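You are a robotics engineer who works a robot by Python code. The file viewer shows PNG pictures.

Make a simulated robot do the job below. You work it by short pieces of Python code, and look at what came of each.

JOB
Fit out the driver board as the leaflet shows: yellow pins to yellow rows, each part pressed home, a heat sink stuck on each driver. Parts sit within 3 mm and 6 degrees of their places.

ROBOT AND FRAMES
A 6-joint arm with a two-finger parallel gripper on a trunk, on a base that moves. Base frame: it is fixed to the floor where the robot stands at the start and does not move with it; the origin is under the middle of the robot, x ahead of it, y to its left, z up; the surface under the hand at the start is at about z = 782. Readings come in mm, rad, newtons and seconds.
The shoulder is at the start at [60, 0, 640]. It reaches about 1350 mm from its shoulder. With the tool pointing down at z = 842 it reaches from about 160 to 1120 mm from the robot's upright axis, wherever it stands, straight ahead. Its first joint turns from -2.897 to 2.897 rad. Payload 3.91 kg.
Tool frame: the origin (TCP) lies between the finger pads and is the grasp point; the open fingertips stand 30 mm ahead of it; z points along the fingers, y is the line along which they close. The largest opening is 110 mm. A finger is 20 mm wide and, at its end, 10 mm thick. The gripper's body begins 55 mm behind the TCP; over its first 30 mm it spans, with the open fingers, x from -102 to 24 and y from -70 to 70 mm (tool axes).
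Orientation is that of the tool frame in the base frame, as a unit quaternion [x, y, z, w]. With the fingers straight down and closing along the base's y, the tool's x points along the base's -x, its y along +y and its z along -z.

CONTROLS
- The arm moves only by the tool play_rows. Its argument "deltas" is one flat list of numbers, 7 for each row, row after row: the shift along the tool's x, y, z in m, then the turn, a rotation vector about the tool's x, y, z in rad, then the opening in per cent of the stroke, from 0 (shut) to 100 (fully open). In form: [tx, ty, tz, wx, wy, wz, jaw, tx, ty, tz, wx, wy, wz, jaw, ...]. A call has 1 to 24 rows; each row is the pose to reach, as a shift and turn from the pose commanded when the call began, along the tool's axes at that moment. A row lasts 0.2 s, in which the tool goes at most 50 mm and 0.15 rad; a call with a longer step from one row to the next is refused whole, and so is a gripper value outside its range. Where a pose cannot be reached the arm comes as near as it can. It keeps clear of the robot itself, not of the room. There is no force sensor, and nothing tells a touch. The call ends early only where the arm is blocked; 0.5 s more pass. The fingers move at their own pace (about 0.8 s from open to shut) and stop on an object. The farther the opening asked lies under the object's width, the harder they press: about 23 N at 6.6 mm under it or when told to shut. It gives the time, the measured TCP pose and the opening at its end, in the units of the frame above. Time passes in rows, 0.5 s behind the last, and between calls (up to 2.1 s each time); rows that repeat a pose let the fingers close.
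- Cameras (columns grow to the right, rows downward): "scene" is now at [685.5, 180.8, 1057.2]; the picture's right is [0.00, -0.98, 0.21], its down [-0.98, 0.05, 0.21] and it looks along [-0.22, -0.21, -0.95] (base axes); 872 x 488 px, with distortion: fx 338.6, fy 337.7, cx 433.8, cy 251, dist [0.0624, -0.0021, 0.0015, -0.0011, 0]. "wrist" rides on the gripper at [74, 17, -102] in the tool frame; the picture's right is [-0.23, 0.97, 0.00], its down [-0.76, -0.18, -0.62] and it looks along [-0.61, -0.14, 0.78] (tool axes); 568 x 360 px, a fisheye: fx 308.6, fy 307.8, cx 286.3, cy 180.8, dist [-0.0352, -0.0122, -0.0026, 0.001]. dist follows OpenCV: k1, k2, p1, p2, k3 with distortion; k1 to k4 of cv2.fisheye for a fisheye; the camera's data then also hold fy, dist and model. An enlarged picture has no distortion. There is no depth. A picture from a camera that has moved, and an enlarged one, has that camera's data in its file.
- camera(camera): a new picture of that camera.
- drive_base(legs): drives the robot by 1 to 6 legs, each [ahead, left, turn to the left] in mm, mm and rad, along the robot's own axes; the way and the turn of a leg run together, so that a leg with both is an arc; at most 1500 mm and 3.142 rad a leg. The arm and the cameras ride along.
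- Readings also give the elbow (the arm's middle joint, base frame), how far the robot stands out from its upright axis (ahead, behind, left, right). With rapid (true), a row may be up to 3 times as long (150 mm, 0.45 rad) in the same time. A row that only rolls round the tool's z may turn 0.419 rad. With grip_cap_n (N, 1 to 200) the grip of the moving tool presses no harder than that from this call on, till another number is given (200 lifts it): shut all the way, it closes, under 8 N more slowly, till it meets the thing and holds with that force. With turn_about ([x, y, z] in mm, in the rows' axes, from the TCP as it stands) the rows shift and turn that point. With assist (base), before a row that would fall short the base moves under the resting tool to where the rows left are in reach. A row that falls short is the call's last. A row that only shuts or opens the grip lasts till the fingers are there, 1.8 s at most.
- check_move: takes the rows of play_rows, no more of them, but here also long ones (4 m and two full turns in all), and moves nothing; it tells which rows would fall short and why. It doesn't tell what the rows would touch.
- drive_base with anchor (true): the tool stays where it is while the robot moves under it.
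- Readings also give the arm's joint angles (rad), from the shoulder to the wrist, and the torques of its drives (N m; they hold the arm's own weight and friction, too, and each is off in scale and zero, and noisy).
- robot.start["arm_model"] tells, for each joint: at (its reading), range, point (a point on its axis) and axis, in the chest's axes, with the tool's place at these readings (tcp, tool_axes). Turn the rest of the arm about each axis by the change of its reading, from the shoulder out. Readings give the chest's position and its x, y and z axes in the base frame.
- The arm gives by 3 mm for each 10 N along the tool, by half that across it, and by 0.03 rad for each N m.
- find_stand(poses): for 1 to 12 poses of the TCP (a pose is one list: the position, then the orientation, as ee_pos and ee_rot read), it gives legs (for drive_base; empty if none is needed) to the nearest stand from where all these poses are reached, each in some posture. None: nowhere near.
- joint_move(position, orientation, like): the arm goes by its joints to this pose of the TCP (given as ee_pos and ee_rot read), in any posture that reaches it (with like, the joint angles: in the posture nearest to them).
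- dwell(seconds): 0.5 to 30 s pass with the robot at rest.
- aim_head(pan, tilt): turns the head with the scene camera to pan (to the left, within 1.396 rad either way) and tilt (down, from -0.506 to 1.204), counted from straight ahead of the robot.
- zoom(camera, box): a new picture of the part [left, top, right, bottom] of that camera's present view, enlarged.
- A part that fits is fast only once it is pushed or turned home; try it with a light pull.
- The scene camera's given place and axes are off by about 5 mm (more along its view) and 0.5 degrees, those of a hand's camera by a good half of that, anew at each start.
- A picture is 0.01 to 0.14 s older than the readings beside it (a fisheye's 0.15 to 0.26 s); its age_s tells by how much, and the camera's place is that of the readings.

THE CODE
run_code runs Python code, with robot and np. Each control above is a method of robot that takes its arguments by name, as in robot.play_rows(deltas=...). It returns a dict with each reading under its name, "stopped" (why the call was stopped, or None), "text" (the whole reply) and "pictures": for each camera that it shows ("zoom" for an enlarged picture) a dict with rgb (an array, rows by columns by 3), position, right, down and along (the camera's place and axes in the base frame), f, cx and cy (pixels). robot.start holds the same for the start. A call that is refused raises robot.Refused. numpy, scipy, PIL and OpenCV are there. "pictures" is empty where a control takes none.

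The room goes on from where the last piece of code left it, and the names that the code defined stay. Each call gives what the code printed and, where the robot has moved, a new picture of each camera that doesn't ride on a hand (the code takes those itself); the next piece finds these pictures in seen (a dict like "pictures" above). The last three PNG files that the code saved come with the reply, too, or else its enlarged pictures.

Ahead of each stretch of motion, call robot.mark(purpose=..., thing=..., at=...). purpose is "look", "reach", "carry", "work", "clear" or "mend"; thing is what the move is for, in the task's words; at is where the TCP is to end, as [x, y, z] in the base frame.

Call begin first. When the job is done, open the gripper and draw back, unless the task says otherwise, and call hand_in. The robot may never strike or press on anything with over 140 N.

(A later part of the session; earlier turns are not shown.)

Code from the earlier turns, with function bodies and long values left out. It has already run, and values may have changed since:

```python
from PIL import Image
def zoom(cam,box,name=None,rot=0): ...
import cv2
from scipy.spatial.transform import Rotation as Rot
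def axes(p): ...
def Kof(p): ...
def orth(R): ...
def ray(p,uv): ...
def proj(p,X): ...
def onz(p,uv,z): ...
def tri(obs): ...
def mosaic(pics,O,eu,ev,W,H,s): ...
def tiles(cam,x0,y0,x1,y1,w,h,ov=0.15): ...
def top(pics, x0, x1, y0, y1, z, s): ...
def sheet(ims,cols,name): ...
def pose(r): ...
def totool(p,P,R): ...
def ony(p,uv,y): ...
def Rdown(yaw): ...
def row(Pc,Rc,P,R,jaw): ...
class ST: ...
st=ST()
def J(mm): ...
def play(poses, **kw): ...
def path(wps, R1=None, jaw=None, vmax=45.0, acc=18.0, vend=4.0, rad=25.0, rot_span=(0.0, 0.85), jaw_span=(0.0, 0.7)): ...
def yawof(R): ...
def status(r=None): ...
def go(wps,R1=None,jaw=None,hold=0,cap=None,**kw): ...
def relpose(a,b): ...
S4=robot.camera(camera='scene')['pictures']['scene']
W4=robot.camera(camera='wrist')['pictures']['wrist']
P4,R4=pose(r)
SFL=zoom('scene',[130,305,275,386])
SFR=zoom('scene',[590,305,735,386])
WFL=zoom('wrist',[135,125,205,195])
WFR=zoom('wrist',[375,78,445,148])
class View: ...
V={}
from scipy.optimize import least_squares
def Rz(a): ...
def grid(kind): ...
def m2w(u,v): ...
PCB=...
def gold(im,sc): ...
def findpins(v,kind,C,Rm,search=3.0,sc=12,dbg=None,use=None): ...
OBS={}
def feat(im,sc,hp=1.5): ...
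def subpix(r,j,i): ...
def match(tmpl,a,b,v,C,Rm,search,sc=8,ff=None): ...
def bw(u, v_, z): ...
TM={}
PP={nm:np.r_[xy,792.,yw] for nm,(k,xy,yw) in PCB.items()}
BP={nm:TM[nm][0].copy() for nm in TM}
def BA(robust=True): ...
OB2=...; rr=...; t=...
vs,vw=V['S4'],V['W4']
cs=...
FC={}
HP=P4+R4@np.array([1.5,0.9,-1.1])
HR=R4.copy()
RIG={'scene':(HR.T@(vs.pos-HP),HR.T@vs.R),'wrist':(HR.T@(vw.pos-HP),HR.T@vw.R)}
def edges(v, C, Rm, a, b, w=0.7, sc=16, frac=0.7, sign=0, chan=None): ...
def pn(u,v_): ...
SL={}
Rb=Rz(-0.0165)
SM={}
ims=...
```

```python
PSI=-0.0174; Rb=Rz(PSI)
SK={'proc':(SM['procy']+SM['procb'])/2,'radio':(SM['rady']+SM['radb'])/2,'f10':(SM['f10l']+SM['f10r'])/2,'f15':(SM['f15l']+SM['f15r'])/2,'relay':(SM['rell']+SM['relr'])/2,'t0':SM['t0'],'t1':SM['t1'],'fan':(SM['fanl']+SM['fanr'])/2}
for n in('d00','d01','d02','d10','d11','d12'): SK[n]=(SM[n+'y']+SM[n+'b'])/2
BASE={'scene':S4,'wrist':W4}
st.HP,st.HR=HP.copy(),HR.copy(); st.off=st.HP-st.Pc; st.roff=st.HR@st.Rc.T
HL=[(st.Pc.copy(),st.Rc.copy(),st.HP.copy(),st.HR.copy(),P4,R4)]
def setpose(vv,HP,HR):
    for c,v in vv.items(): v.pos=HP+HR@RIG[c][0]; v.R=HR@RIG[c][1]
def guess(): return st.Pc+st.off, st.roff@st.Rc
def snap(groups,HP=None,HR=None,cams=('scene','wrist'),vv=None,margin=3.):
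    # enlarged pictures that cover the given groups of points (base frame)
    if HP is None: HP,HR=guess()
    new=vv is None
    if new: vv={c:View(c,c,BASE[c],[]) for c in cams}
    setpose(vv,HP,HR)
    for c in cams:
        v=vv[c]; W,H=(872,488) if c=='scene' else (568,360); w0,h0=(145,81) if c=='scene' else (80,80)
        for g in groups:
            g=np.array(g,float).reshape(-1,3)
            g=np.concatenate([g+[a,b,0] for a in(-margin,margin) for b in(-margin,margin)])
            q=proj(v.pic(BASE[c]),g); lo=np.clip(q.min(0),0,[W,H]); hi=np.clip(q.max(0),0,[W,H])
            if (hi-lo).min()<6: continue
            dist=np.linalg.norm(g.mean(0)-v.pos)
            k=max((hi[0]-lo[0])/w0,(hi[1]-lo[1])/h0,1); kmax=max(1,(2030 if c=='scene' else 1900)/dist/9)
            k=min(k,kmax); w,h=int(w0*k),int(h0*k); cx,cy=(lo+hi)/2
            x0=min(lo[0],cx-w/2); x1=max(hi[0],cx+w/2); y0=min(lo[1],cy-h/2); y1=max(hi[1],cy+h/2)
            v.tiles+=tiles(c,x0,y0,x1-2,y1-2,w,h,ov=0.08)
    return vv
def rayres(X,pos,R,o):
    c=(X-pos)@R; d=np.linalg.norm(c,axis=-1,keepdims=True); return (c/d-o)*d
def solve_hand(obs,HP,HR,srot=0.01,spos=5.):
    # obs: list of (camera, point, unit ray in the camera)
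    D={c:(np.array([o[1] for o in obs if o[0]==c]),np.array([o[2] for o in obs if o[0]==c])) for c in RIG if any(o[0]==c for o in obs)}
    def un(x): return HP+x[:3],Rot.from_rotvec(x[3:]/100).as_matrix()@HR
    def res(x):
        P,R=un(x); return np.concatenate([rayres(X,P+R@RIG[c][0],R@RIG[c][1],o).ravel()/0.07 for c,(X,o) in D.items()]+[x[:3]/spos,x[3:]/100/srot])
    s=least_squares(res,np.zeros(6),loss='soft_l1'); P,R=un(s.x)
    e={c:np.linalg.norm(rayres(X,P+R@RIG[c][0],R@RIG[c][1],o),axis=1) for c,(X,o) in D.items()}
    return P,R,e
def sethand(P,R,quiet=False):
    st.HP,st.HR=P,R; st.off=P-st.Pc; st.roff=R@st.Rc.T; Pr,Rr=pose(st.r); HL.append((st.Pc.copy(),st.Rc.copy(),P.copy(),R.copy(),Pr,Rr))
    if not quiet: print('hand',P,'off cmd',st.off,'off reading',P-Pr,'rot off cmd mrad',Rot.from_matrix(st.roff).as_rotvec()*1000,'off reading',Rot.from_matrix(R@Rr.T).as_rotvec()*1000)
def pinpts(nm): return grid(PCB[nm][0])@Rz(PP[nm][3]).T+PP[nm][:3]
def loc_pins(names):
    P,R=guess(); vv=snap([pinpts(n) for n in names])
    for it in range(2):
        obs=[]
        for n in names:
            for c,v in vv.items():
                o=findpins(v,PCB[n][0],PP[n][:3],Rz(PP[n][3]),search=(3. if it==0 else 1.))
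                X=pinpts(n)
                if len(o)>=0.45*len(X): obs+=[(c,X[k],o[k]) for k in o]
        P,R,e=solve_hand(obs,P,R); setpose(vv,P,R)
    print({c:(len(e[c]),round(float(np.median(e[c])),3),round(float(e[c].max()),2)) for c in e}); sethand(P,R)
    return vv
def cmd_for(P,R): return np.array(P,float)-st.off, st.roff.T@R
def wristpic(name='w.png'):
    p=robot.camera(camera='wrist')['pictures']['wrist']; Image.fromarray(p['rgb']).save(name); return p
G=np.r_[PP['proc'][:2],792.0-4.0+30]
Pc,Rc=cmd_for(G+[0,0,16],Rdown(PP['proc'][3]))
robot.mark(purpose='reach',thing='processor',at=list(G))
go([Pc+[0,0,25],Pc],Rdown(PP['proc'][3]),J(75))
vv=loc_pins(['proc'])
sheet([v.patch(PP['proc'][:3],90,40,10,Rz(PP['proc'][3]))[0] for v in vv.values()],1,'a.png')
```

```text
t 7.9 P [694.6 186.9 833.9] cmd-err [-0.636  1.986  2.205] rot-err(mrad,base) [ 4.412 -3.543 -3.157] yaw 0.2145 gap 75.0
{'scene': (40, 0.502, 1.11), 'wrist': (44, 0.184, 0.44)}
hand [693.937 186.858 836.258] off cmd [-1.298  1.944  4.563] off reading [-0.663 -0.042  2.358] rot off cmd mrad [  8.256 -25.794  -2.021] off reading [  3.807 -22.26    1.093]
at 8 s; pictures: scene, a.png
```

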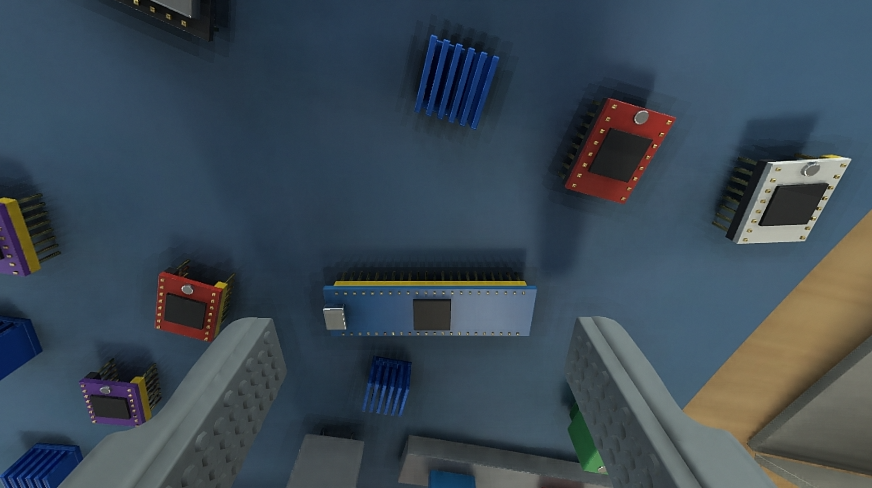

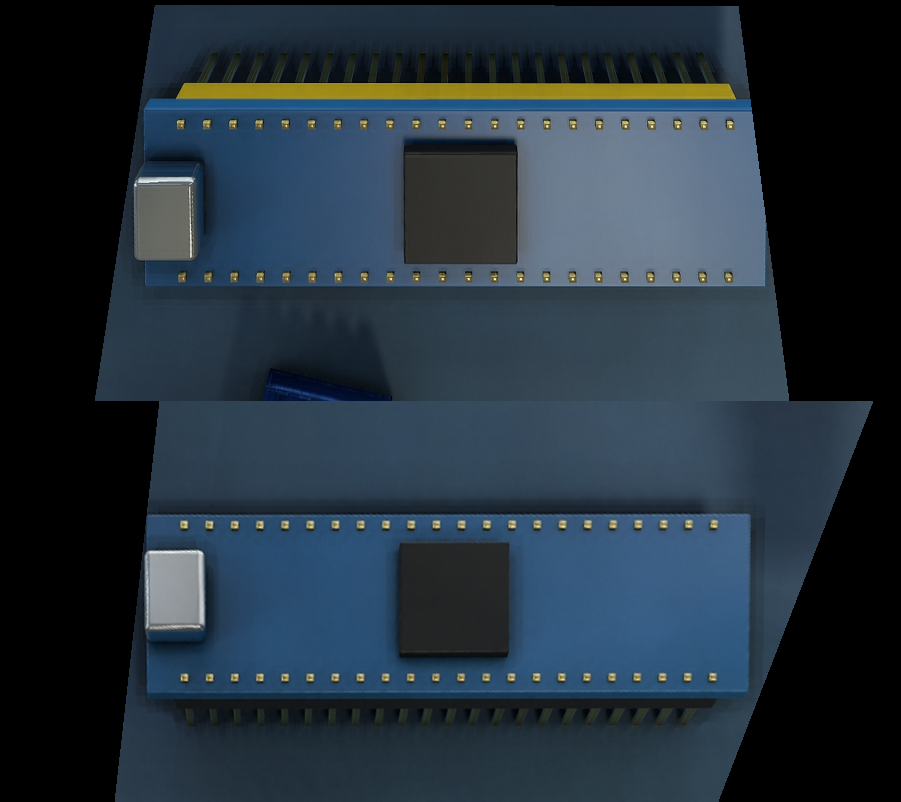

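```python
HL.pop()
Pr,Rr=pose(st.r); P=Pr+Rr@np.array([1.5,0.9,-1.1]); R=Rr
setpose(vv,P,R); dbg=[]
oo={c:findpins(v,'proc',PP['proc'][:3],Rz(PP['proc'][3]),search=1.2,dbg=dbg) for c,v in vv.items()}
sheet(dbg,1,'a.png')
X=pinpts('proc')
for c in oo:
    P_,R_,e=solve_hand([(c,X[k],o) for k,o in oo[c].items()],P,R,srot=0.02); print(c,len(oo[c]),P_-P,Rot.from_matrix(R_@R.T).as_rotvec()*1000,np.median(e[c]))
P_,R_,e=solve_hand([(c,X[k],o) for c in oo for k,o in oo[c].items()],P,R); print(P_-P,Rot.from_matrix(R_@R.T).as_rotvec()*1000,{c:np.median(e[c]) for c in e})
print(st.r['head pan, tilt'])
t=vv['scene'].tiles[0]; print(totool(t,Pr,Rr)['position'],axes(totool(t,Pr,Rr)).T)
```

```text
scene 44 [ 0.502 -0.219 -0.854] [-1.208  6.618  1.457] 0.009435907793620368
Traceback (most recent call last):
  File "code21", line 9, in <module>
    P_,R_,e=solve_hand([(c,X[k],o) for k,o in oo[c].items()],P,R,srot=0.02); print(c,len(oo[c]),P_-P,Rot.from_matrix(R_@R.T).as_rotvec()*1000,np.median(e[c]))
                                                                                                                                                        ~^^^
KeyError: 'wrist'
at 8 s; pictures: a.png
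```

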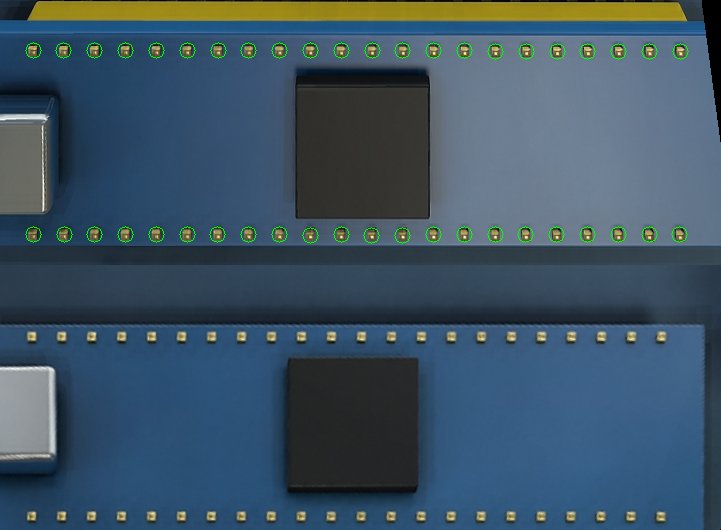

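```python
def refresh():
    r=robot.check_move(deltas=[0,0,0,0,0,0,st.jaw]); return r
print(refresh())
st.off=P-st.Pc; st.roff=R@st.Rc.T
vv=loc_pins(['proc'])
for c in vv:
    t=vv[c].tiles[0]; print(c,t['age_s'],t['position'],vv[c].pos)
print(robot.camera(camera='wrist')['text'])
```

```text
{'stopped': None, 'text': 'every row is in reach', 'every row is in reach': '', 'pictures': {}}
{'scene': (40, 0.479, 1.1), 'wrist': (44, 0.185, 0.47)}
hand [693.9   186.888 836.3  ] off cmd [-1.335  1.974  4.605] off reading [-0.7   -0.012  2.4  ] rot off cmd mrad [  8.408 -27.209  -1.699] off reading [  3.956 -23.675   1.413]
scene 0.041 [755.5 199.2 870.3] [757.588 198.513 875.877]
wrist 0.212 [618.6 187.7 935.1] [616.522 187.021 935.398]
taken
at 8 s; pictures: scene, 263_zoom.png, 264_zoom.png, 265_zoom.png
```

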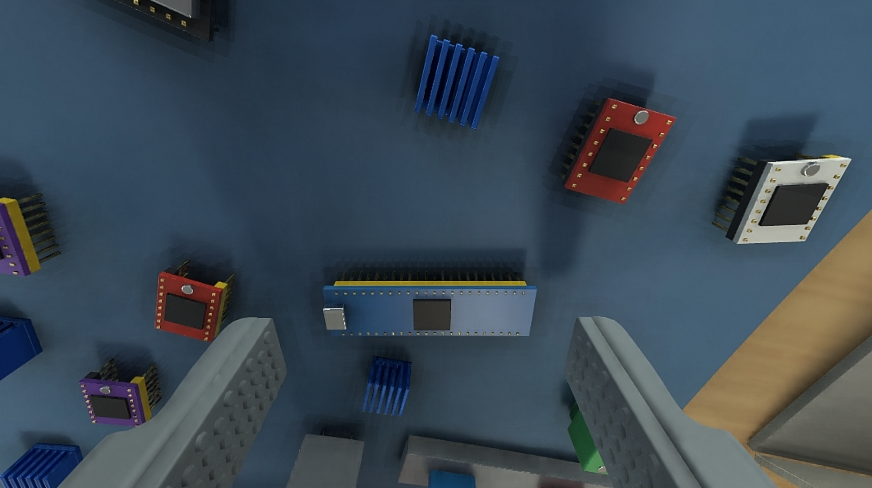

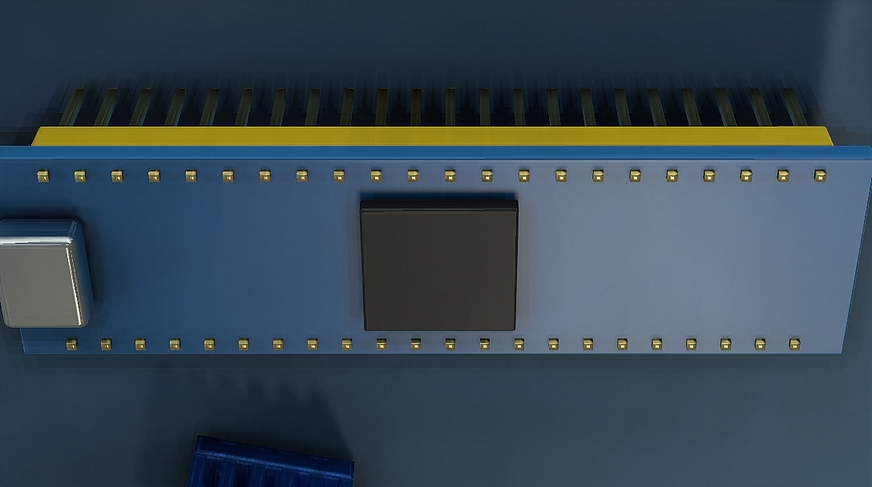

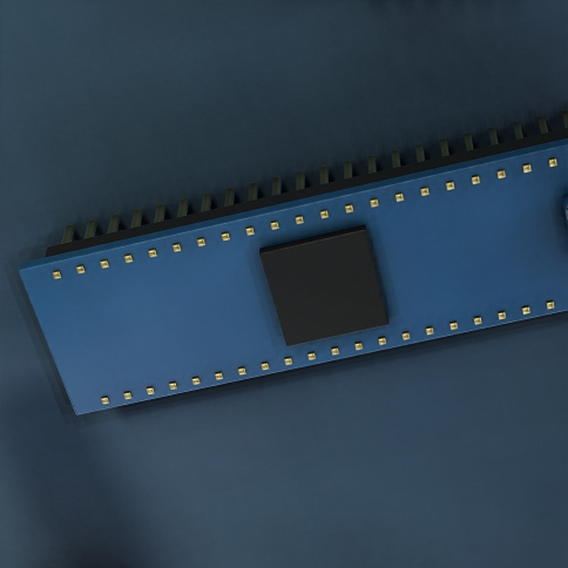

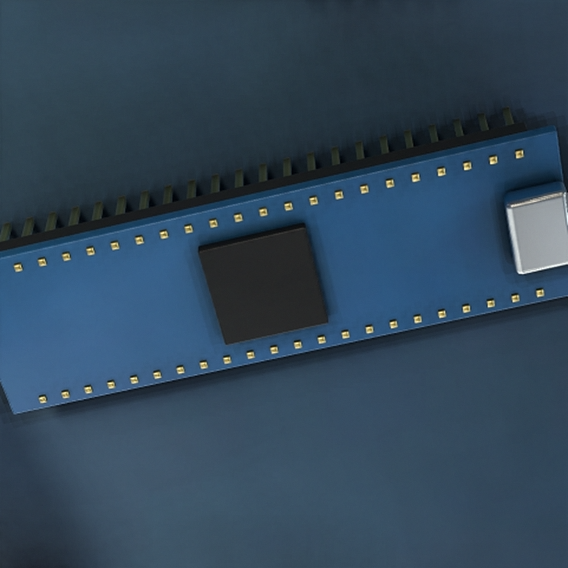

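```python
HL.pop()
def settle():
    r=robot.dwell(seconds=0.5); st.r=r; status(r); return r
settle()
Pr,Rr=pose(st.r); st.off=Pr+Rr@np.array([1.5,0.9,-1.1])-st.Pc; st.roff=Rr@st.Rc.T
vv=loc_pins(['proc','red1','red2','white2'])
for n in ['proc','red1','red2','white2']:
    X=pinpts(n)
    for c,v in vv.items():
        o=findpins(v,PCB[n][0],PP[n][:3],Rz(PP[n][3]),search=1.)
        if o: 
            k=list(o); e=rayres(X[k],v.pos,v.R,np.array([o[j] for j in k]))@v.R.T; print(n,c,len(o),e.mean(0),e.std(0))
sheet([v.patch(PP['proc'][:3],90,40,10,Rz(PP['proc'][3]))[0] for v in vv.values()],1,'a.png')
```

```text
t 8.4 P [694.6 186.8 833.9] cmd-err [-0.636  1.886  2.205] rot-err(mrad,base) [ 6.401 -3.326 -3.157] yaw 0.2145 gap 75.0
{'scene': (92, 0.124, 0.23), 'wrist': (76, 0.122, 0.21)}
hand [693.486 186.942 834.307] off cmd [-1.749  2.028  2.612] off reading [-1.114  0.142  0.407] rot off cmd mrad [ 5.038  2.452 -2.844] off reading [-1.354  5.779  0.329]
proc scene 44 [-0.025  0.097 -0.004] [0.022 0.038 0.016]
proc wrist 44 [ 0.042 -0.074  0.019] [0.011 0.04  0.013]
red1 scene 16 [-0.137  0.139 -0.063] [0.018 0.017 0.021]
red1 wrist 16 [0.105 0.031 0.088] [0.012 0.018 0.013]
red2 scene 16 [-0.035 -0.103 -0.041] [0.015 0.016 0.018]
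red2 wrist 16 [ 0.096 -0.165 -0.036] [0.009 0.01  0.012]
white2 scene 16 [-0.092  0.064 -0.057] [0.017 0.021 0.02 ]
white2 wrist 1 [0.142 0.033 0.099] [0. 0. 0.]
at 8 s; pictures: scene, a.png
```

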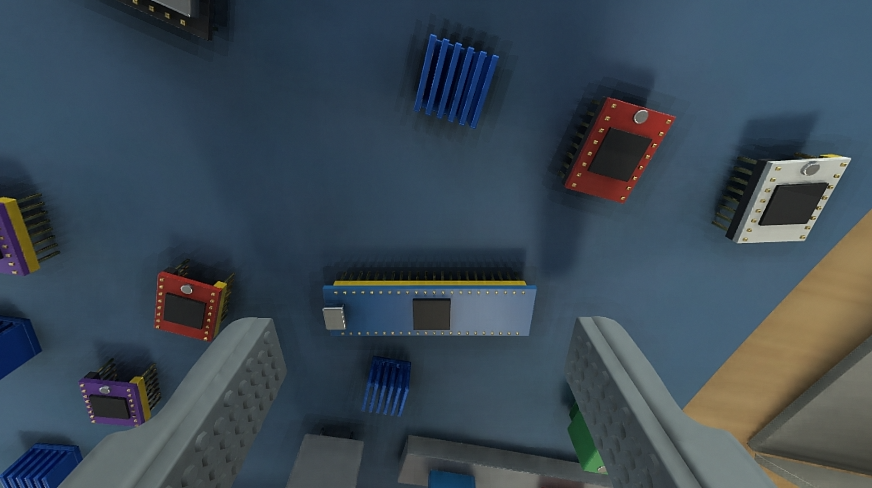

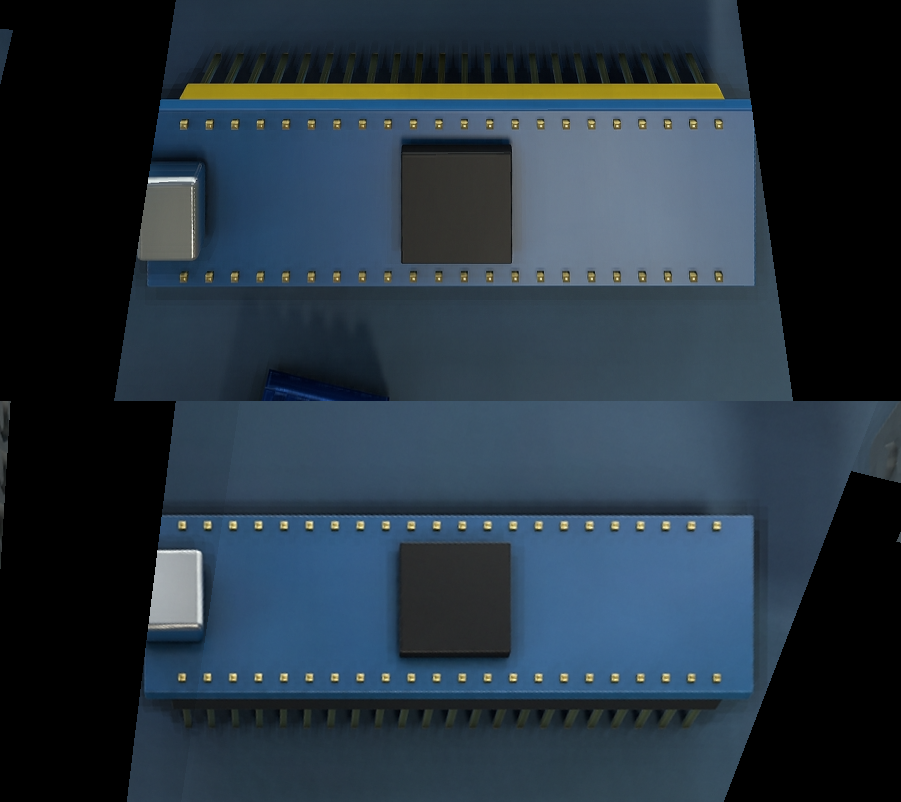

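```python
for c,n in(('scene','S5'),('wrist','W5')):
    v=vv[c]; v.pos0=v.pos.copy(); v.R0=v.R.copy(); V[n]=v
    for nm in ['proc','red1','red2','white2']:
        o=findpins(v,PCB[nm][0],PP[nm][:3],Rz(PP[nm][3]),search=1.)
        if len(o)>7: OBS[(nm,n)]=o
old={k:PP[k].copy() for k in PP}; oldB=np.array(list(BP.values())).mean(0)
rr=BA()
print('shift of map',np.mean([PP[k]-old[k] for k in PP],0),np.array(list(BP.values())).mean(0)-oldB)
for a,b in(('S4','W4'),('S5','W5')):
    print(V[b].R.T@(V[a].pos-V[b].pos),Rot.from_matrix(V[b].R.T@V[a].R).as_rotvec()*1000)
HR=V['W5'].R@RIG['wrist'][1].T; HP=V['W5'].pos-HR@RIG['wrist'][0]
RIG['scene']=(HR.T@(V['S5'].pos-HP),HR.T@V['S5'].R); print(RIG['scene'][0]); HL.pop(); sethand(HP,HR)
g=st.r['finger_gap']/2+0.7
tips=np.array([[sx*10,sy*g,30] for sy in(1,-1) for sx in(-1,1)])@HR.T+HP
v2=snap([tips[:2],tips[2:]],HP,HR)
ims=[]
for sy in(1,-1):
    for c in v2:
        im,ok=v2[c].rect(HP+HR@np.array([-14,sy*g,18]),HR[:,0],HR[:,2],28,16,20)
        for x in(-10,10): cv2.line(im,((x+14)*20,0),((x+14)*20,320),(255,0,0),1)
        cv2.line(im,(0,240),(560,240),(255,0,0),1); ims.append(im)
sheet(ims,2,'a.png')
```

```text
S1 rms 0.024 dpos [0.786 1.266 3.076] drot mrad [-1.637  1.736 -1.743]
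S2 rms 0.031 dpos [ 2.115 -0.462  2.611] drot mrad [-3.108  1.507 -0.389]
W2 rms 0.045 dpos [-0.709  0.17   0.656] drot mrad [ 4.823 -2.516 -0.941]
S3 rms 0.023 dpos [ 2.02  -0.189  2.468] drot mrad [-3.     1.614 -0.258]
W3 rms 0.056 dpos [-0.036  0.376 -1.065] drot mrad [ 6.141 -1.15   0.291]
S4 rms 0.024 dpos [ 2.898 -0.776  1.604] drot mrad [-2.821  2.607  0.681]
W4 rms 0.064 dpos [ 0.15  -0.116 -0.39 ] drot mrad [ 4.844 -2.615 -0.074]
S5 rms 0.022 dpos [-0.2    0.299  0.078] drot mrad [-1.093 -1.775  0.912]
W5 rms 0.016 dpos [-0.468 -0.451 -0.582] drot mrad [ 2.714 -5.714  0.841]
shift of map [ 0.137  0.074  0.156 -0.   ] [0.055 0.122 0.179]
[ 12.603  68.521 136.823] [   19.376 -1617.766  2420.656]
[ 13.056  68.342 136.901] [   14.459 -1622.838  2416.872]
[-65.813  -1.733 -37.56 ]
hand [693.596 186.828 834.151] off cmd [-1.639  1.914  2.456] off reading [-1.004  0.028  0.251] rot off cmd mrad [ 7.759 -3.256 -1.984] off reading [1.357 0.064 1.175]
at 8 s; pictures: a.png
```

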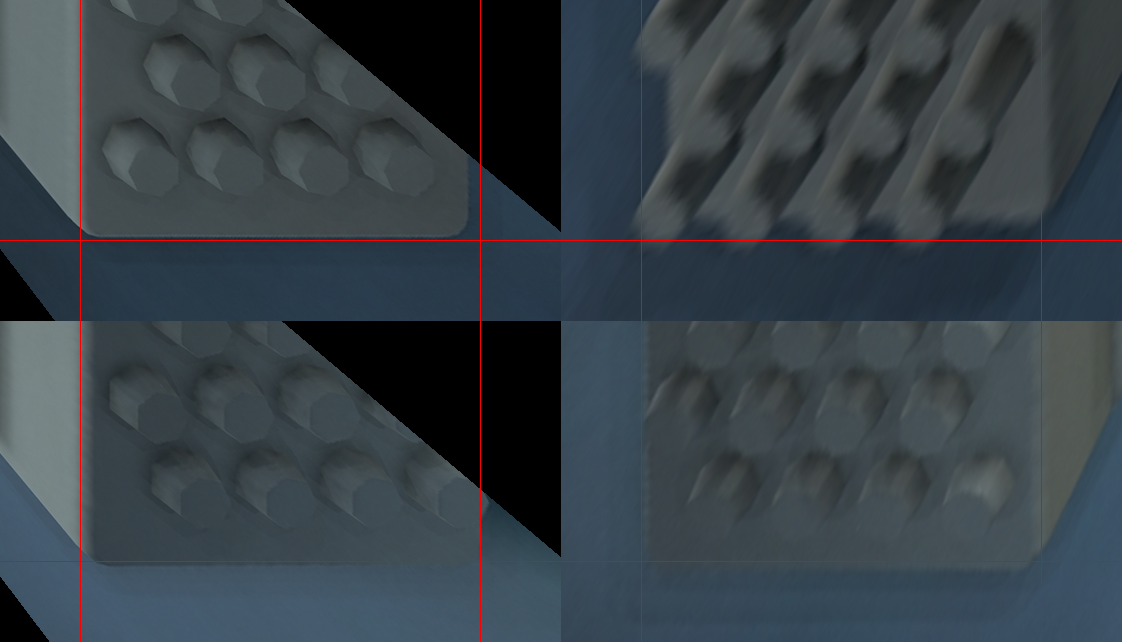

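```python
ZB=float(np.array(list(BP.values()))[:,2].mean()); ZS=ZB+8.5; print(ZB,ZS)
for n,(C,a,b) in SL.items():
    C=np.r_[SM[n][:2],ZS]; cc=[]
    for vn in('S2','W2'):
        e,im=edges(V[vn],C,Rb,a-0.15,b-0.15,sign=1); cc.append(C+Rb@np.array([(e[2]+e[3])/2,(e[0]+e[1])/2,0]))
    SM[n]=0.65*cc[0]+0.35*cc[1]
    if np.linalg.norm(cc[0]-cc[1])>0.1: print(n,cc[0]-cc[1])
SK={'proc':(SM['procy']+SM['procb'])/2,'radio':(SM['rady']+SM['radb'])/2,'f10':(SM['f10l']+SM['f10r'])/2,'f15':(SM['f15l']+SM['f15r'])/2,'relay':(SM['rell']+SM['relr'])/2,'t0':SM['t0'],'t1':SM['t1'],'fan':(SM['fanl']+SM['fanr'])/2}
for n in('d00','d01','d02','d10','d11','d12'): SK[n]=(SM[n+'y']+SM[n+'b'])/2
d=SK['d00']+SK['d10']-SK['d02']-SK['d12']; d2=SM['fanl']-SM['fanr']; d3=SK['proc']-SK['radio']
print(-d[0]/d[1],-d2[0]/d2[1],-d3[0]/d3[1]); PSI=float(np.mean([-d[0]/d[1],-d2[0]/d2[1],-d3[0]/d3[1]])); Rb=Rz(PSI)
for n in SK: print(n,SK[n],Rb.T@(SK[n]-SK['d11']))
for nm,(C,a,b,_) in list(TM.items()):
    C=np.r_[BP[nm][:2],ZB]; TM[nm]=(C,a,b,V['W2'].patch(C,a,b,8)[0])
G=np.r_[PP['proc'][:2],PP['proc'][2]-0.3-4.0+30]
Pc,Rc=cmd_for(G,Rdown(PP['proc'][3]))
robot.mark(purpose='reach',thing='processor',at=list(G))
ps=path([Pc],Rc,vmax=10,vend=2); r=play(ps+[ps[-1]]+[(Pc,Rc,J(52))]); status()
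```

```text
795.703296279448 804.203296279448
relr [-0.076  0.068  0.   ]
fanr [0.15  0.106 0.   ]
-0.01817944285985573 -0.018139745120453944 -0.017673414687458384
proc [492.96  -42.56  804.203] [-45.07   19.006   0.   ]
radio [ 491.686 -114.615  804.203] [-45.047 -53.06    0.   ]
f10 [ 581.975 -158.31   804.203] [ 46.014 -95.123   0.   ]
f15 [ 581.236 -198.387  804.203] [  45.996 -135.206    0.   ]
relay [ 527.889 -159.348  804.203] [ -8.045 -97.134   0.   ]
t0 [ 533.069 -203.506  804.203] [  -2.071 -141.191    0.   ]
t1 [ 491.079 -202.811  804.203] [ -44.067 -141.253    0.   ]
fan [557.687 -62.734 804.203] [20.01  0.    0.  ]
d00 [578.291 -29.017 804.203] [40.003 34.083  0.   ]
d01 [577.693 -63.05  804.203] [40.018  0.044  0.   ]
d02 [577.115 -97.099 804.203] [ 40.053 -34.009   0.   ]
d10 [538.315 -28.322 804.203] [ 0.021 34.059  0.   ]
d11 [537.681 -62.375 804.203] [0. 0. 0.]
d12 [537.016 -96.375 804.203] [ -0.053 -34.007   0.   ]
t 9.9 P [696.7 184.7 817.2] cmd-err [0.189 0.198 1.466] rot-err(mrad,base) [1.152 2.077 5.088] yaw 0.2244 gap 60.4
at 10 s; pictures: scene
```

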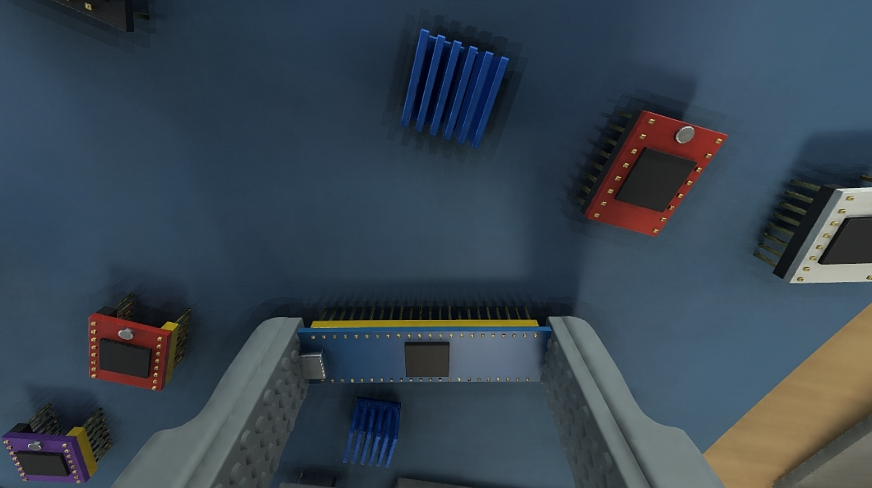

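```python
FLIP=np.diag([-1.,1,-1])   # hand axes -> part axes when both are square
def held(kind,c0,vv=None,search=2.0,Rh=None,dbg=None):
    # pose of a pinned part in the hand frame; c0 = first guess of its grid's middle
    HP,HR=st.HP,st.HR; G=grid(kind); c=np.array(c0,float); Rh=FLIP.copy() if Rh is None else Rh
    if vv is None: vv=snap([(G@Rh.T+c)@HR.T+HP],HP,HR,margin=4)
    else: setpose(vv,HP,HR)
    R00=Rh.copy(); c00=c.copy()
    for it in range(3):
        D={}
        for cam,v in vv.items():
            o=findpins(v,kind,HP+HR@c,HR@Rh,search=(search if it==0 else 0.6),dbg=dbg if it==2 else None)
            if len(o)>=5: D[cam]=(G[list(o)],np.array(list(o.values())))
        def un(x): return c00+x[:3],Rot.from_rotvec(x[3:]/100).as_matrix()@R00
        def res(x):
            cc,R=un(x); return np.concatenate([rayres(X@R.T+cc,RIG[k][0],RIG[k][1],o).ravel()/0.05 for k,(X,o) in D.items()]+[x[:3]/5,x[3:]/5])
        s=least_squares(res,np.zeros(6),loss='soft_l1'); c,Rh=un(s.x)
    e={k:np.linalg.norm(rayres(X@Rh.T+c,RIG[k][0],RIG[k][1],o),axis=1) for k,(X,o) in D.items()}
    print('held',c,'tilt mrad (part axes)',Rot.from_matrix(FLIP.T@Rh).as_rotvec()*1000,{k:(len(e[k]),round(float(np.median(e[k])),3)) for k in e})
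    st.hc,st.hR=c,Rh
    return vv
vv=loc_pins(['red1','red2'])
dbg=[]; vh=held('proc',[0,0,25.7],dbg=dbg)
print('part in base',st.HP+st.HR@st.hc,PP['proc'])
# side views of the pins
ims=dbg
Cw=st.HP+st.HR@st.hc; Rw=st.HR@st.hR
for cam,sx in(('scene',7.62+0.32),('wrist',-7.62-0.32)):
    im,ok=vh[cam].rect(Cw+Rw@np.array([sx,32,2]),-Rw[:,1],-Rw[:,2],64,14,12)
    for z in(0,5,10): cv2.line(im,(0,(z+2)*12),(40,(z+2)*12),(255,0,0),1)
    ims.append(im)
sheet(ims,1,'a.png')
```

```text
{'scene': (32, 0.154, 0.24), 'wrist': (31, 0.107, 0.17)}
hand [694.648 185.495 817.384] off cmd [-1.863  0.993  1.65 ] off reading [-2.052  0.795  0.184] rot off cmd mrad [ 5.298 -0.04   4.588] off reading [ 4.151 -2.107 -0.506]
held [-0.44   0.047 24.741] tilt mrad (part axes) [ 4.397 -2.595 -3.029] {'scene': (44, 0.071), 'wrist': (44, 0.068)}
part in base [694.988 185.577 792.642] [694.872 186.416 792.489   0.217]
at 10 s; pictures: a.png
```

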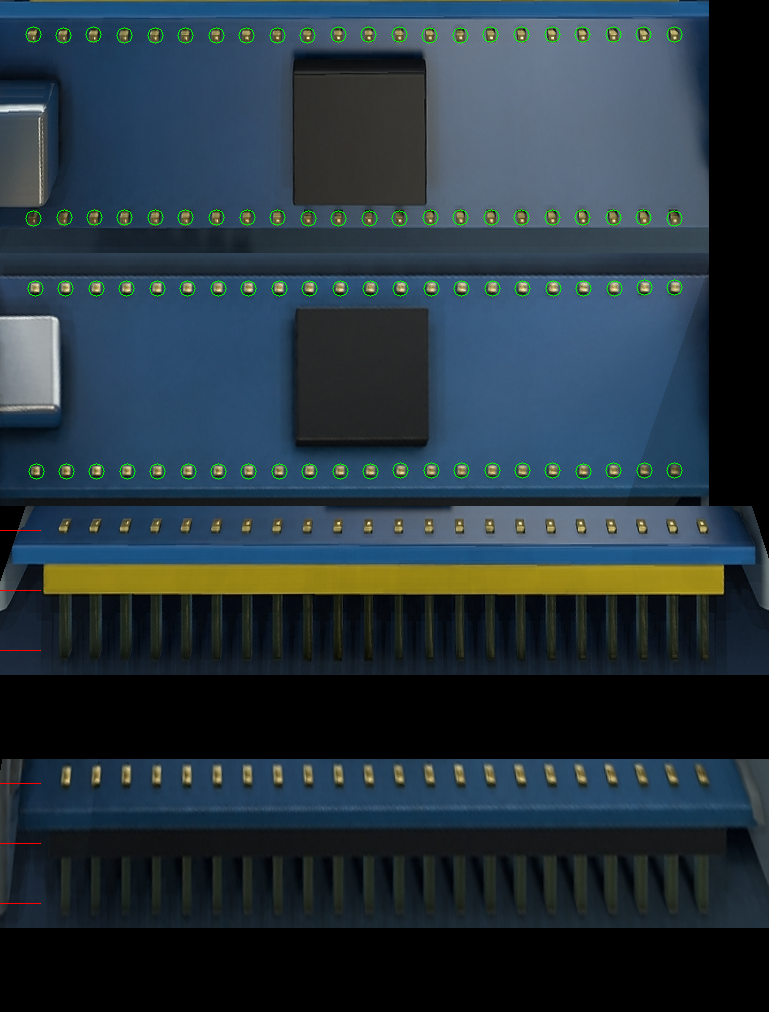

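```python
SLOT={}
for n in SM:
    a,b=(1.7,19.1) if n[0]=='d' else {'pro':(54.7,1.7),'rad':(24.2,1.7),'f10':(5.7,1.5),'f15':(5.7,1.5),'rel':(1.7,6.5),'t0':(7.5,18.5),'t1':(7.5,18.5),'fan':(5.5,10.5)}[n[:3]]
    SLOT[n]=(SM[n],a,b)
OCC={}   # name -> (centre, R, half) of things that hide the board
def handboxes(HP,HR,extra=()):
    g=st.r['finger_gap']/2; B=[]
    for s in(1,-1):
        B.append((HP+HR@[0,s*(g+5.2),20],HR,np.array([10.6,5.9,10.5]))); B.append((HP+HR@[0,s*(g+11),-20],HR,np.array([11.5,11.7,32])))
    B.append((HP+HR@[0,0,-75],HR,np.array([20,75,21])))
    for c,R,h in extra: B.append((HP+HR@c,HR@R,np.array(h,float)))
    return B
def visible(o,X,boxes):
    X=np.atleast_2d(X); ok=np.ones(len(X),bool)
    for c,R,h in boxes:
        a=(o-c)@R; d=(X-o)@R; d=np.where(abs(d)<1e-9,1e-9,d)
        t1=(-h-a)/d; t2=(h-a)/d; tn=np.minimum(t1,t2).max(1); tf=np.maximum(t1,t2).min(1)
        ok&=~((tn<tf)&(tf>0)&(tn<0.997))
    return ok
def sockboxes():
    B=[]
    for n,(C,a,b) in SLOT.items():
        h={'f1':(3.8,6),'re':(8.7,6.3),'t0':(11.2,5.7),'t1':(11.2,5.7),'fa':(11.8,5.8)}.get(n[:2],(b/2+1.2,a/2+1.2))
        B.append((C-[0,0,4.3],Rb,np.array([h[0],h[1],4.2])))
    return B
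def edgeobs(v,C,Rm,a,b,w,boxes,sign=1,sc=16,seg=5.,minstr=0.05,inset=0.3,dbg=None):
    # pieces of the edges of a rectangle: (point on the model edge, its outward normal, ray to the edge seen)
    A=np.ceil(a+2*w+2);B=np.ceil(b+2*w+2); im,ok=v.patch(C,A,B,sc,Rm); out=[]
    if not ok.any(): return out
    g=np.log(im.astype(np.float32).mean(2)+25); cu,cv_=A/2*sc,B/2*sc
    for ax,sg in((0,-1),(0,1),(1,-1),(1,1)):
        L=(b if ax==0 else a)-2*inset; n=max(1,int(round(L/seg)))
        nrm=-sg*(Rm[:,1] if ax==0 else Rm[:,0]); tan=-(Rm[:,0] if ax==0 else Rm[:,1]); half=(a if ax==0 else b)/2
        for k in range(n):
            t0,t1=-L/2+L*k/n,-L/2+L*(k+1)/n; M=C+nrm*half+tan*(t0+t1)/2
            if not visible(v.pos,[C+nrm*(half+s_)+tan*t for t in(t0,(t0+t1)/2,t1) for s_ in(-w,w)],boxes).all(): continue
            if ax==0: sl=slice(int(round(cv_+t0*sc)),int(round(cv_+t1*sc))+1); pr=g[sl].mean(0); okk=ok[sl].all(0); e=cu+sg*half*sc
            else: sl=slice(int(round(cu+t0*sc)),int(round(cu+t1*sc))+1); pr=g[:,sl].mean(1); okk=ok[:,sl].all(1); e=cv_+sg*half*sc
            lo,hi=int(round(e-w*sc)),int(round(e+w*sc))+1
            if not okk[lo-3:hi+3].all(): continue
            d=np.gradient(cv2.GaussianBlur(pr[None].astype(np.float32),(0,0),1.0)[0])*sg; d=np.abs(d) if sign==0 else d*sign
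            j=lo+d[lo:hi].argmax()
            if d[j]<minstr*0.3 or j in(lo,hi-1): continue
            den=d[j-1]-2*d[j]+d[j+1]; jj=j+(0.5*(d[j-1]-d[j+1])/den if den<0 else 0)
            out.append((M,nrm,v.nrm(M+nrm*sg*(jj-e)/sc),Rm[:,2]))
    return out
def edgeres(E,pos,R):
    M,N,O,Z=E; d=O@R.T; t=((M-pos)*Z).sum(1)/(d*Z).sum(1); return ((pos+d*t[:,None]-M)*N).sum(1)
def solve_board(pobs,eobs,HP,HR,rigfree=False):
    D={c:(np.array([o[1] for o in pobs if o[0]==c]),np.array([o[2] for o in pobs if o[0]==c])) for c in RIG if any(o[0]==c for o in pobs)}
    E={c:[np.array([o[k] for o in eobs[c]]) for k in range(4)] for c in eobs if eobs[c]}
    def un(x): return HP+x[:3],Rot.from_rotvec(x[3:]/100).as_matrix()@HR
    def res(x):
        P,R=un(x); o=[rayres(X,P+R@RIG[c][0],R@RIG[c][1],q).ravel()/0.07 for c,(X,q) in D.items()]
        o+=[edgeres(E[c],P+R@RIG[c][0],R@RIG[c][1])/0.07 for c in E]
        return np.concatenate(o+[x[:3]/4,x[3:]/0.6])
    s=least_squares(res,np.zeros(6),loss='soft_l1'); s=least_squares(res,s.x,loss='cauchy',f_scale=1.5); P,R=un(s.x)
    info={}
    for c,(X,q) in D.items(): e=np.linalg.norm(rayres(X,P+R@RIG[c][0],R@RIG[c][1],q),axis=1); info[c+'_p']=(len(e),round(float(np.median(e)),3))
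    for c in E: e=abs(edgeres(E[c],P+R@RIG[c][0],R@RIG[c][1])); info[c+'_e']=(len(e),round(float(np.median(e)),3))
    return P,R,info
FULL=set()
def loc_board(centre,extra=(),rad=(32,40),vv=None,search=3.5):
    P,R=guess(); c=np.array(centre,float)
    if vv is None: vv=snap([[c+[sx*rad[0],sy*rad[1],0] for sx in(-1,1) for sy in(-1,1)]],P,R,margin=0)
    else: setpose(vv,P,R)
    for it in range(4):
        boxes=handboxes(P,R,extra)+list(OCC.values()); sb=sockboxes()
        if it<2:
            pobs=[]
            for nm,(C,a,b,t) in TM.items():
                for cam,v in vv.items():
                    pts=np.array([C+[sx*b/2,sy*a/2,0] for sx in(-1,0,1) for sy in(-1,0,1)])
                    if visible(v.pos,pts,boxes+sb).mean()<0.75: continue
                    m=match(t,a,b,v,C,np.eye(3),search if it==0 else 1.0)
                    if m and m[1]>0.75: pobs.append((cam,C,v.nrm(m[0])))
        eobs={}
        if it>0:
            for cam,v in vv.items():
                eobs[cam]=[]
                for n,(C,a,b) in SLOT.items():
                    if any(n.startswith(f) for f in FULL) or np.linalg.norm(C-c)>75: continue
                    eobs[cam]+=edgeobs(v,C,Rb,a,b,[0,0.7,0.4,0.3][it],boxes)
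        if not pobs and not eobs: print('no patches'); continue
        P,R,info=solve_board(pobs,eobs,P,R); setpose(vv,P,R)
    print(info); sethand(P,R); st.pobs,st.eobs=pobs,eobs
    return vv
PINL=10.8
def target(sock,h,tip=None):
    # hand pose that has the part's lower end h above the socket's top
    tip=st.tip if tip is None else tip
    R=Rb@st.hR.T; return np.array(sock)+[0,0,h]-R@(st.hc+st.hR@tip),R
def misfit(sock,tip=None):
    tip=st.tip if tip is None else tip
    Rw=st.HR@st.hR; e=Rb.T@(st.HP+st.HR@st.hc+Rw@tip-sock); rv=Rot.from_matrix(Rb.T@Rw).as_rotvec()
    print('TIP off socket',e,'rot mrad',rv*1000); return e,rv
st.tip=np.array([0,0,-PINL])
P,R=target(SK['proc'],5); Pc,Rc=cmd_for(P,R)
robot.mark(purpose='carry',thing='processor',at=list(target(SK['proc'],-6)[0]))
go([st.Pc+[0,0,62],[600,135,885],Pc+[0,0,40],Pc],Rc,rad=40,rot_span=(0.15,0.85),vend=2)
settle()
def pcbbox(kind): 
    h={'proc':(9.1,30.7),'radio':(9.2,16.5),'drv':(10.4,7.8)}[kind]; return [(st.hc+st.hR@[0,0,-4.5],st.hR,(h[0],h[1],6.5))]
vv=loc_board(SK['proc']+[5,0,0],pcbbox('proc'),rad=(35,45))
held('proc',st.hc,vv,search=1.0,Rh=st.hR); misfit(SK['proc'])
def overlay(vv,C,a,b,name='a.png',sc=10,pts=None):
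    ims=[]
    for cam,v in vv.items():
        im,ok=v.patch(C,a,b,sc,Rb); im=np.ascontiguousarray(im)
        def uv(X):
            X=np.asarray(X,float); X=v.pos+(X-v.pos)*(C[2]-v.pos[2])/(X[2]-v.pos[2]); q=Rb.T@(X-C); return (int(round((a/2-q[1])*sc*16)),int(round((b/2-q[0])*sc*16)))
        for n,(c,sa,sb) in SLOT.items():
            if np.linalg.norm(c-C)<max(a,b):
                cv2.polylines(im,[np.array([uv(c+Rb@[sx*sb/2,sy*sa/2,0]) for sx,sy in((1,1),(1,-1),(-1,-1),(-1,1))],np.int32)],True,(255,0,255),1,cv2.LINE_AA,4)
        if pts is not None:
            for X in pts: cv2.circle(im,uv(X),24,(255,0,0),1,cv2.LINE_AA,4)
        ims.append(im)
    sheet(ims,1 if a>1.3*b else 2,name)
def tipsW(kind): return (grid(kind)+st.tip)@(st.HR@st.hR).T+st.HP+st.HR@st.hc
overlay(vv,SK['proc'],100,70,pts=tipsW('proc'))
```

```text
t 12.9 P [496.1 -44.5 843.4] cmd-err [ 1.652 -1.014  0.305] rot-err(mrad,base) [-0.336 -0.625  3.567] yaw -0.016 gap 60.4
t 13.4 P [496.1 -44.5 843.4] cmd-err [ 1.652 -1.014  0.305] rot-err(mrad,base) [-0.316  1.375  3.557] yaw -0.016 gap 60.4
{'scene_p': (3, 0.305), 'wrist_p': (3, 0.11), 'scene_e': (19, 0.019), 'wrist_e': (43, 0.049)}
hand [493.857 -43.599 844.184] off cmd [-0.591 -0.114  1.09 ] off reading [-2.243  0.901  0.784] rot off cmd mrad [ 1.315 -6.547  4.531] off reading [ 1.646 -7.918  0.974]
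held [-0.209  0.191 24.296] tilt mrad (part axes) [ 3.566 -8.395 -2.471] {'scene': (44, 0.074), 'wrist': (44, 0.066)}
TIP off socket [ 1.355 -1.082  4.886] rot mrad [ -4.673 -12.384   0.506]
at 13 s; pictures: scene, a.png
```

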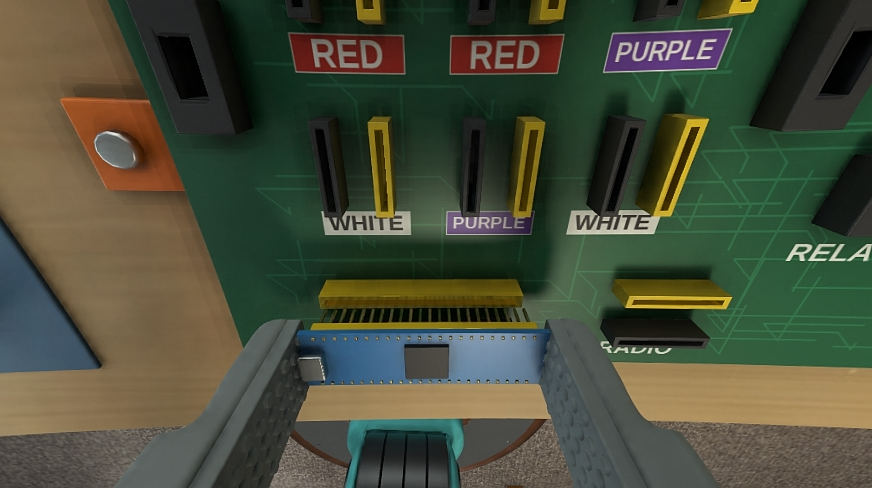

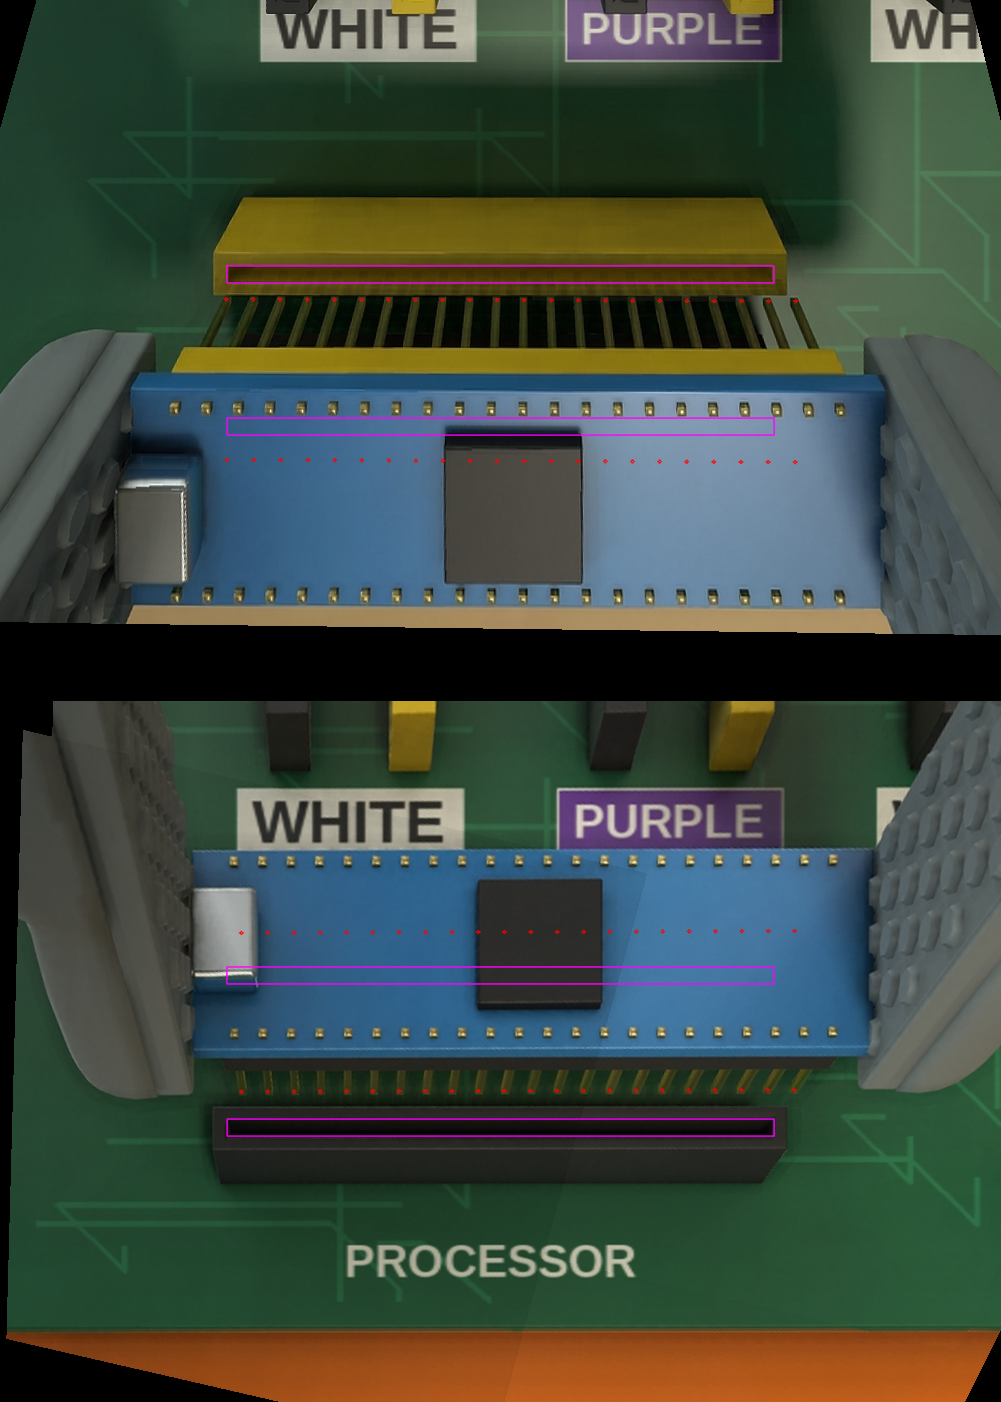

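```python
print(st.r['head pan, tilt'])
RIG0={k:(v[0].copy(),v[1].copy()) for k,v in RIG.items()}
PIV=RIG0['scene'][0]-RIG0['scene'][1]@np.array([0,-34.5,93.5])
def rig(hd):
    Q=Rot.from_rotvec([hd[0],hd[1],0]).as_matrix()
    return {'wrist':RIG0['wrist'],'scene':(PIV+Q@(RIG0['scene'][0]-PIV),Q@RIG0['scene'][1])}
st.hd=np.zeros(2)
def pack(pobs): return {c:(np.array([o[1] for o in pobs if o[0]==c]),np.array([o[2] for o in pobs if o[0]==c])) for c in RIG if any(o[0]==c for o in pobs)}
def packe(eobs): return {c:[np.array([o[k] for o in eobs[c]]) for k in range(4)] for c in eobs if eobs[c]}
def joint(pobs,eobs,hobs,heobs,HP,HR,hc,hR,hd,hprior=(3.,0.05)):
    # pobs/eobs: points and edges fixed in the base frame; hobs/heobs: those of the held part, in its own frame
    D=pack(pobs);E=packe(eobs);Hh=pack(hobs);HE=packe(heobs)
    def un(x): return HP+x[:3],Rot.from_rotvec(x[3:6]/100).as_matrix()@HR,hc+x[6:9],Rot.from_rotvec(x[9:12]/100).as_matrix()@hR,x[12:14]/100
    def parts(x):
        P,R,c,Q,h=un(x); G=rig(h); o={}
        for k,(X,q) in D.items(): o[k[0]+'_p']=rayres(X,P+R@G[k][0],R@G[k][1],q)
        for k in E: o[k[0]+'_e']=edgeres(E[k],P+R@G[k][0],R@G[k][1])[:,None]
        for k,(X,q) in Hh.items(): o[k[0]+'_hp']=rayres(X@Q.T+c,G[k][0],G[k][1],q)
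        for k in HE: o[k[0]+'_he']=edgeres(HE[k],Q.T@(G[k][0]-c),Q.T@G[k][1])[:,None]
        return o
    def res(x):
        return np.concatenate([v.ravel()/0.06 for v in parts(x).values()]+[x[:3]/4,x[3:6]/0.6,x[6:9]/hprior[0],x[9:12]/100/hprior[1],x[12:14]/0.6])
    x=np.r_[np.zeros(12),np.array(hd)*100]
    s=least_squares(res,x,loss='soft_l1'); s=least_squares(res,s.x,loss='cauchy',f_scale=2.)
    info={k:(len(v),round(float(np.median(np.linalg.norm(v,axis=1))),3)) for k,v in parts(s.x).items()}
    return un(s.x)+(info,)
def boardobs(vv,P,R,c,extra,it,search,pobs):
    boxes=handboxes(P,R,extra)+list(OCC.values()); sb=sockboxes()
    if it<2:
        pobs=[]
        for nm,(C,a,b,t) in TM.items():
            if np.linalg.norm(C-c)>110: continue
            for cam,v in vv.items():
                pts=np.array([C+[sx*b/2,sy*a/2,0] for sx in(-1,0,1) for sy in(-1,0,1)])
                if visible(v.pos,pts,boxes+sb).mean()<0.75: continue
                m=match(t,a,b,v,C,np.eye(3),search if it==0 else 1.0)
                if m and m[1]>0.78: pobs.append((cam,C,v.nrm(m[0])))
    eobs={}
    if it>0:
        for cam,v in vv.items():
            eobs[cam]=[]
            for n,(C,a,b) in SLOT.items():
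                if any(n.startswith(f) for f in FULL) or np.linalg.norm(C-c)>85: continue
                eobs[cam]+=edgeobs(v,C,Rb,a,b,[0,0.7,0.4,0.3,0.3][it],boxes)
    return pobs,eobs
def pinobs(vv,kind,C,Rm,search,boxes=None):
    G=grid(kind); out=[]
    for cam,v in vv.items():
        use=None if boxes is None else set(np.where(visible(v.pos,G@Rm.T+C,boxes))[0])
        o=findpins(v,kind,C,Rm,search=search,use=use)
        if len(o)>=5: out+=[(cam,G[k],o[k]) for k in o]
    return out
def usehead(hd): st.hd=np.array(hd); RIG.update(rig(hd))
def meas(centre,kind=None,rad=(35,42),vv=None,search=3.0,extra=None,heldfn=None,hprior=(3.,0.05)):
    P,R=guess(); c=np.array(centre,float); hc,hR,hd=st.hc,st.hR,st.hd; pobs=[]
    if vv is None: vv=snap([[c+[sx*rad[0],sy*rad[1],0] for sx in(-1,1) for sy in(-1,1)]],P,R,margin=0)
    else: setpose(vv,P,R)
    for it in range(4):
        st.hc,st.hR=hc,hR
        ex=extra() if extra else (pcbbox(kind) if kind else [])
        pobs,eobs=boardobs(vv,P,R,c,ex,it,search,pobs)
        hobs=pinobs(vv,kind,P+R@hc,R@hR,1.2 if it==0 else 0.6) if kind else []
        heobs={}
        if heldfn: hobs,heobs=heldfn(vv,P,R,hc,hR,it)
        P,R,hc,hR,hd,info=joint(pobs,eobs,hobs,heobs,P,R,hc,hR,hd,hprior); usehead(hd); setpose(vv,P,R)
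    st.hc,st.hR=hc,hR; print(info,'head mrad',hd*1000); sethand(P,R)
    if kind or heldfn: print('held',hc,'tilt',Rot.from_matrix(FLIP.T@hR).as_rotvec()*1000)
    st.vv=vv; return vv
HL.pop()
vv=meas(SK['proc']+[5,0,0],'proc',vv=vv); misfit(SK['proc'])
```

```text
[0.0, 0.501]
{'s_p': (4, 0.124), 'w_p': (3, 0.07), 's_e': (25, 0.033), 'w_e': (49, 0.026), 's_hp': (44, 0.018), 'w_hp': (44, 0.026)} head mrad [ 1.054 -4.652]
hand [493.832 -43.579 845.086] off cmd [-0.615 -0.093  1.991] off reading [-2.268  0.921  1.686] rot off cmd mrad [3.7   3.407 4.053] off reading [4.013 2.039 0.493]
held [-0.618  0.072 24.983] tilt [  2.305 -10.957  -2.517]
TIP off socket [ 1.412 -1.121  5.097] rot mrad [-3.746 -4.948  0.019]
at 13 s; pictures: none, as the robot has not moved
```

```python
def toward(sock,h,fixrot=(0.012,0.012,0.004),n=None,hold=0,gain=1.0):
    # shift (and turn, where needed) so that the part's lower end comes h over the socket's top
    Rw=st.HR@st.hR; tipw=st.HP+st.HR@st.hc+Rw@st.tip; rv=Rot.from_matrix(Rb@Rw.T).as_rotvec()
    rv=np.where(abs(rv)>np.array(fixrot),rv,0); Q=Rot.from_rotvec(rv).as_matrix()
    d=np.array(sock)+[0,0,h]-tipw; d[:2]*=gain
    Pn=tipw+d+Q@(st.HP-tipw); Pc=st.Pc+(Pn-st.HP); Rc=Q@st.Rc
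    n=n or max(2,int(np.ceil(abs(d[2])/2.5))); ps=[]
    for k in range(1,n+1):
        a=min(1,k/max(1,n-1)); b=k/n; P=st.Pc+(Pc-st.Pc)*[a,a,b]
        ps.append((P,Rot.from_rotvec(rv*a).as_matrix()@st.Rc,st.jaw))
    print('shift',Pc-st.Pc,'turn',rv*1000); r=play(ps+[ps[-1]]*hold); return r
robot.mark(purpose='carry',thing='processor',at=list(target(SK['proc'],-6)[0]))
toward(SK['proc'],1.3); settle()
vv=meas(SK['proc']+[5,0,0],'proc'); misfit(SK['proc'])
overlay(vv,SK['proc'],80,40,pts=tipsW('proc'),sc=12)
```

```text
shift [-1.392  1.146 -3.797] turn [0. 0. 0.]
t 14.6 P [493.8 -42.9 840.8] cmd-err [ 0.744 -0.56   1.502] rot-err(mrad,base) [-0.336 -0.625  3.567] yaw -0.016 gap 60.4
{'s_p': (3, 0.111), 'w_p': (5, 0.023), 's_e': (12, 0.025), 'w_e': (21, 0.033), 's_hp': (44, 0.019), 'w_hp': (44, 0.027)} head mrad [ 1.131 -4.318]
hand [492.496 -42.771 840.909] off cmd [-0.56  -0.431  1.611] off reading [-1.304  0.129  0.109] rot off cmd mrad [4.246 1.176 4.397] off reading [4.578 1.809 0.832]
held [-0.571  0.066 24.938] tilt [  2.622 -10.253  -2.789]
TIP off socket [ 0.086 -0.318  0.966] rot mrad [-2.84  -6.464  0.077]
at 15 s; pictures: scene, a.png
```

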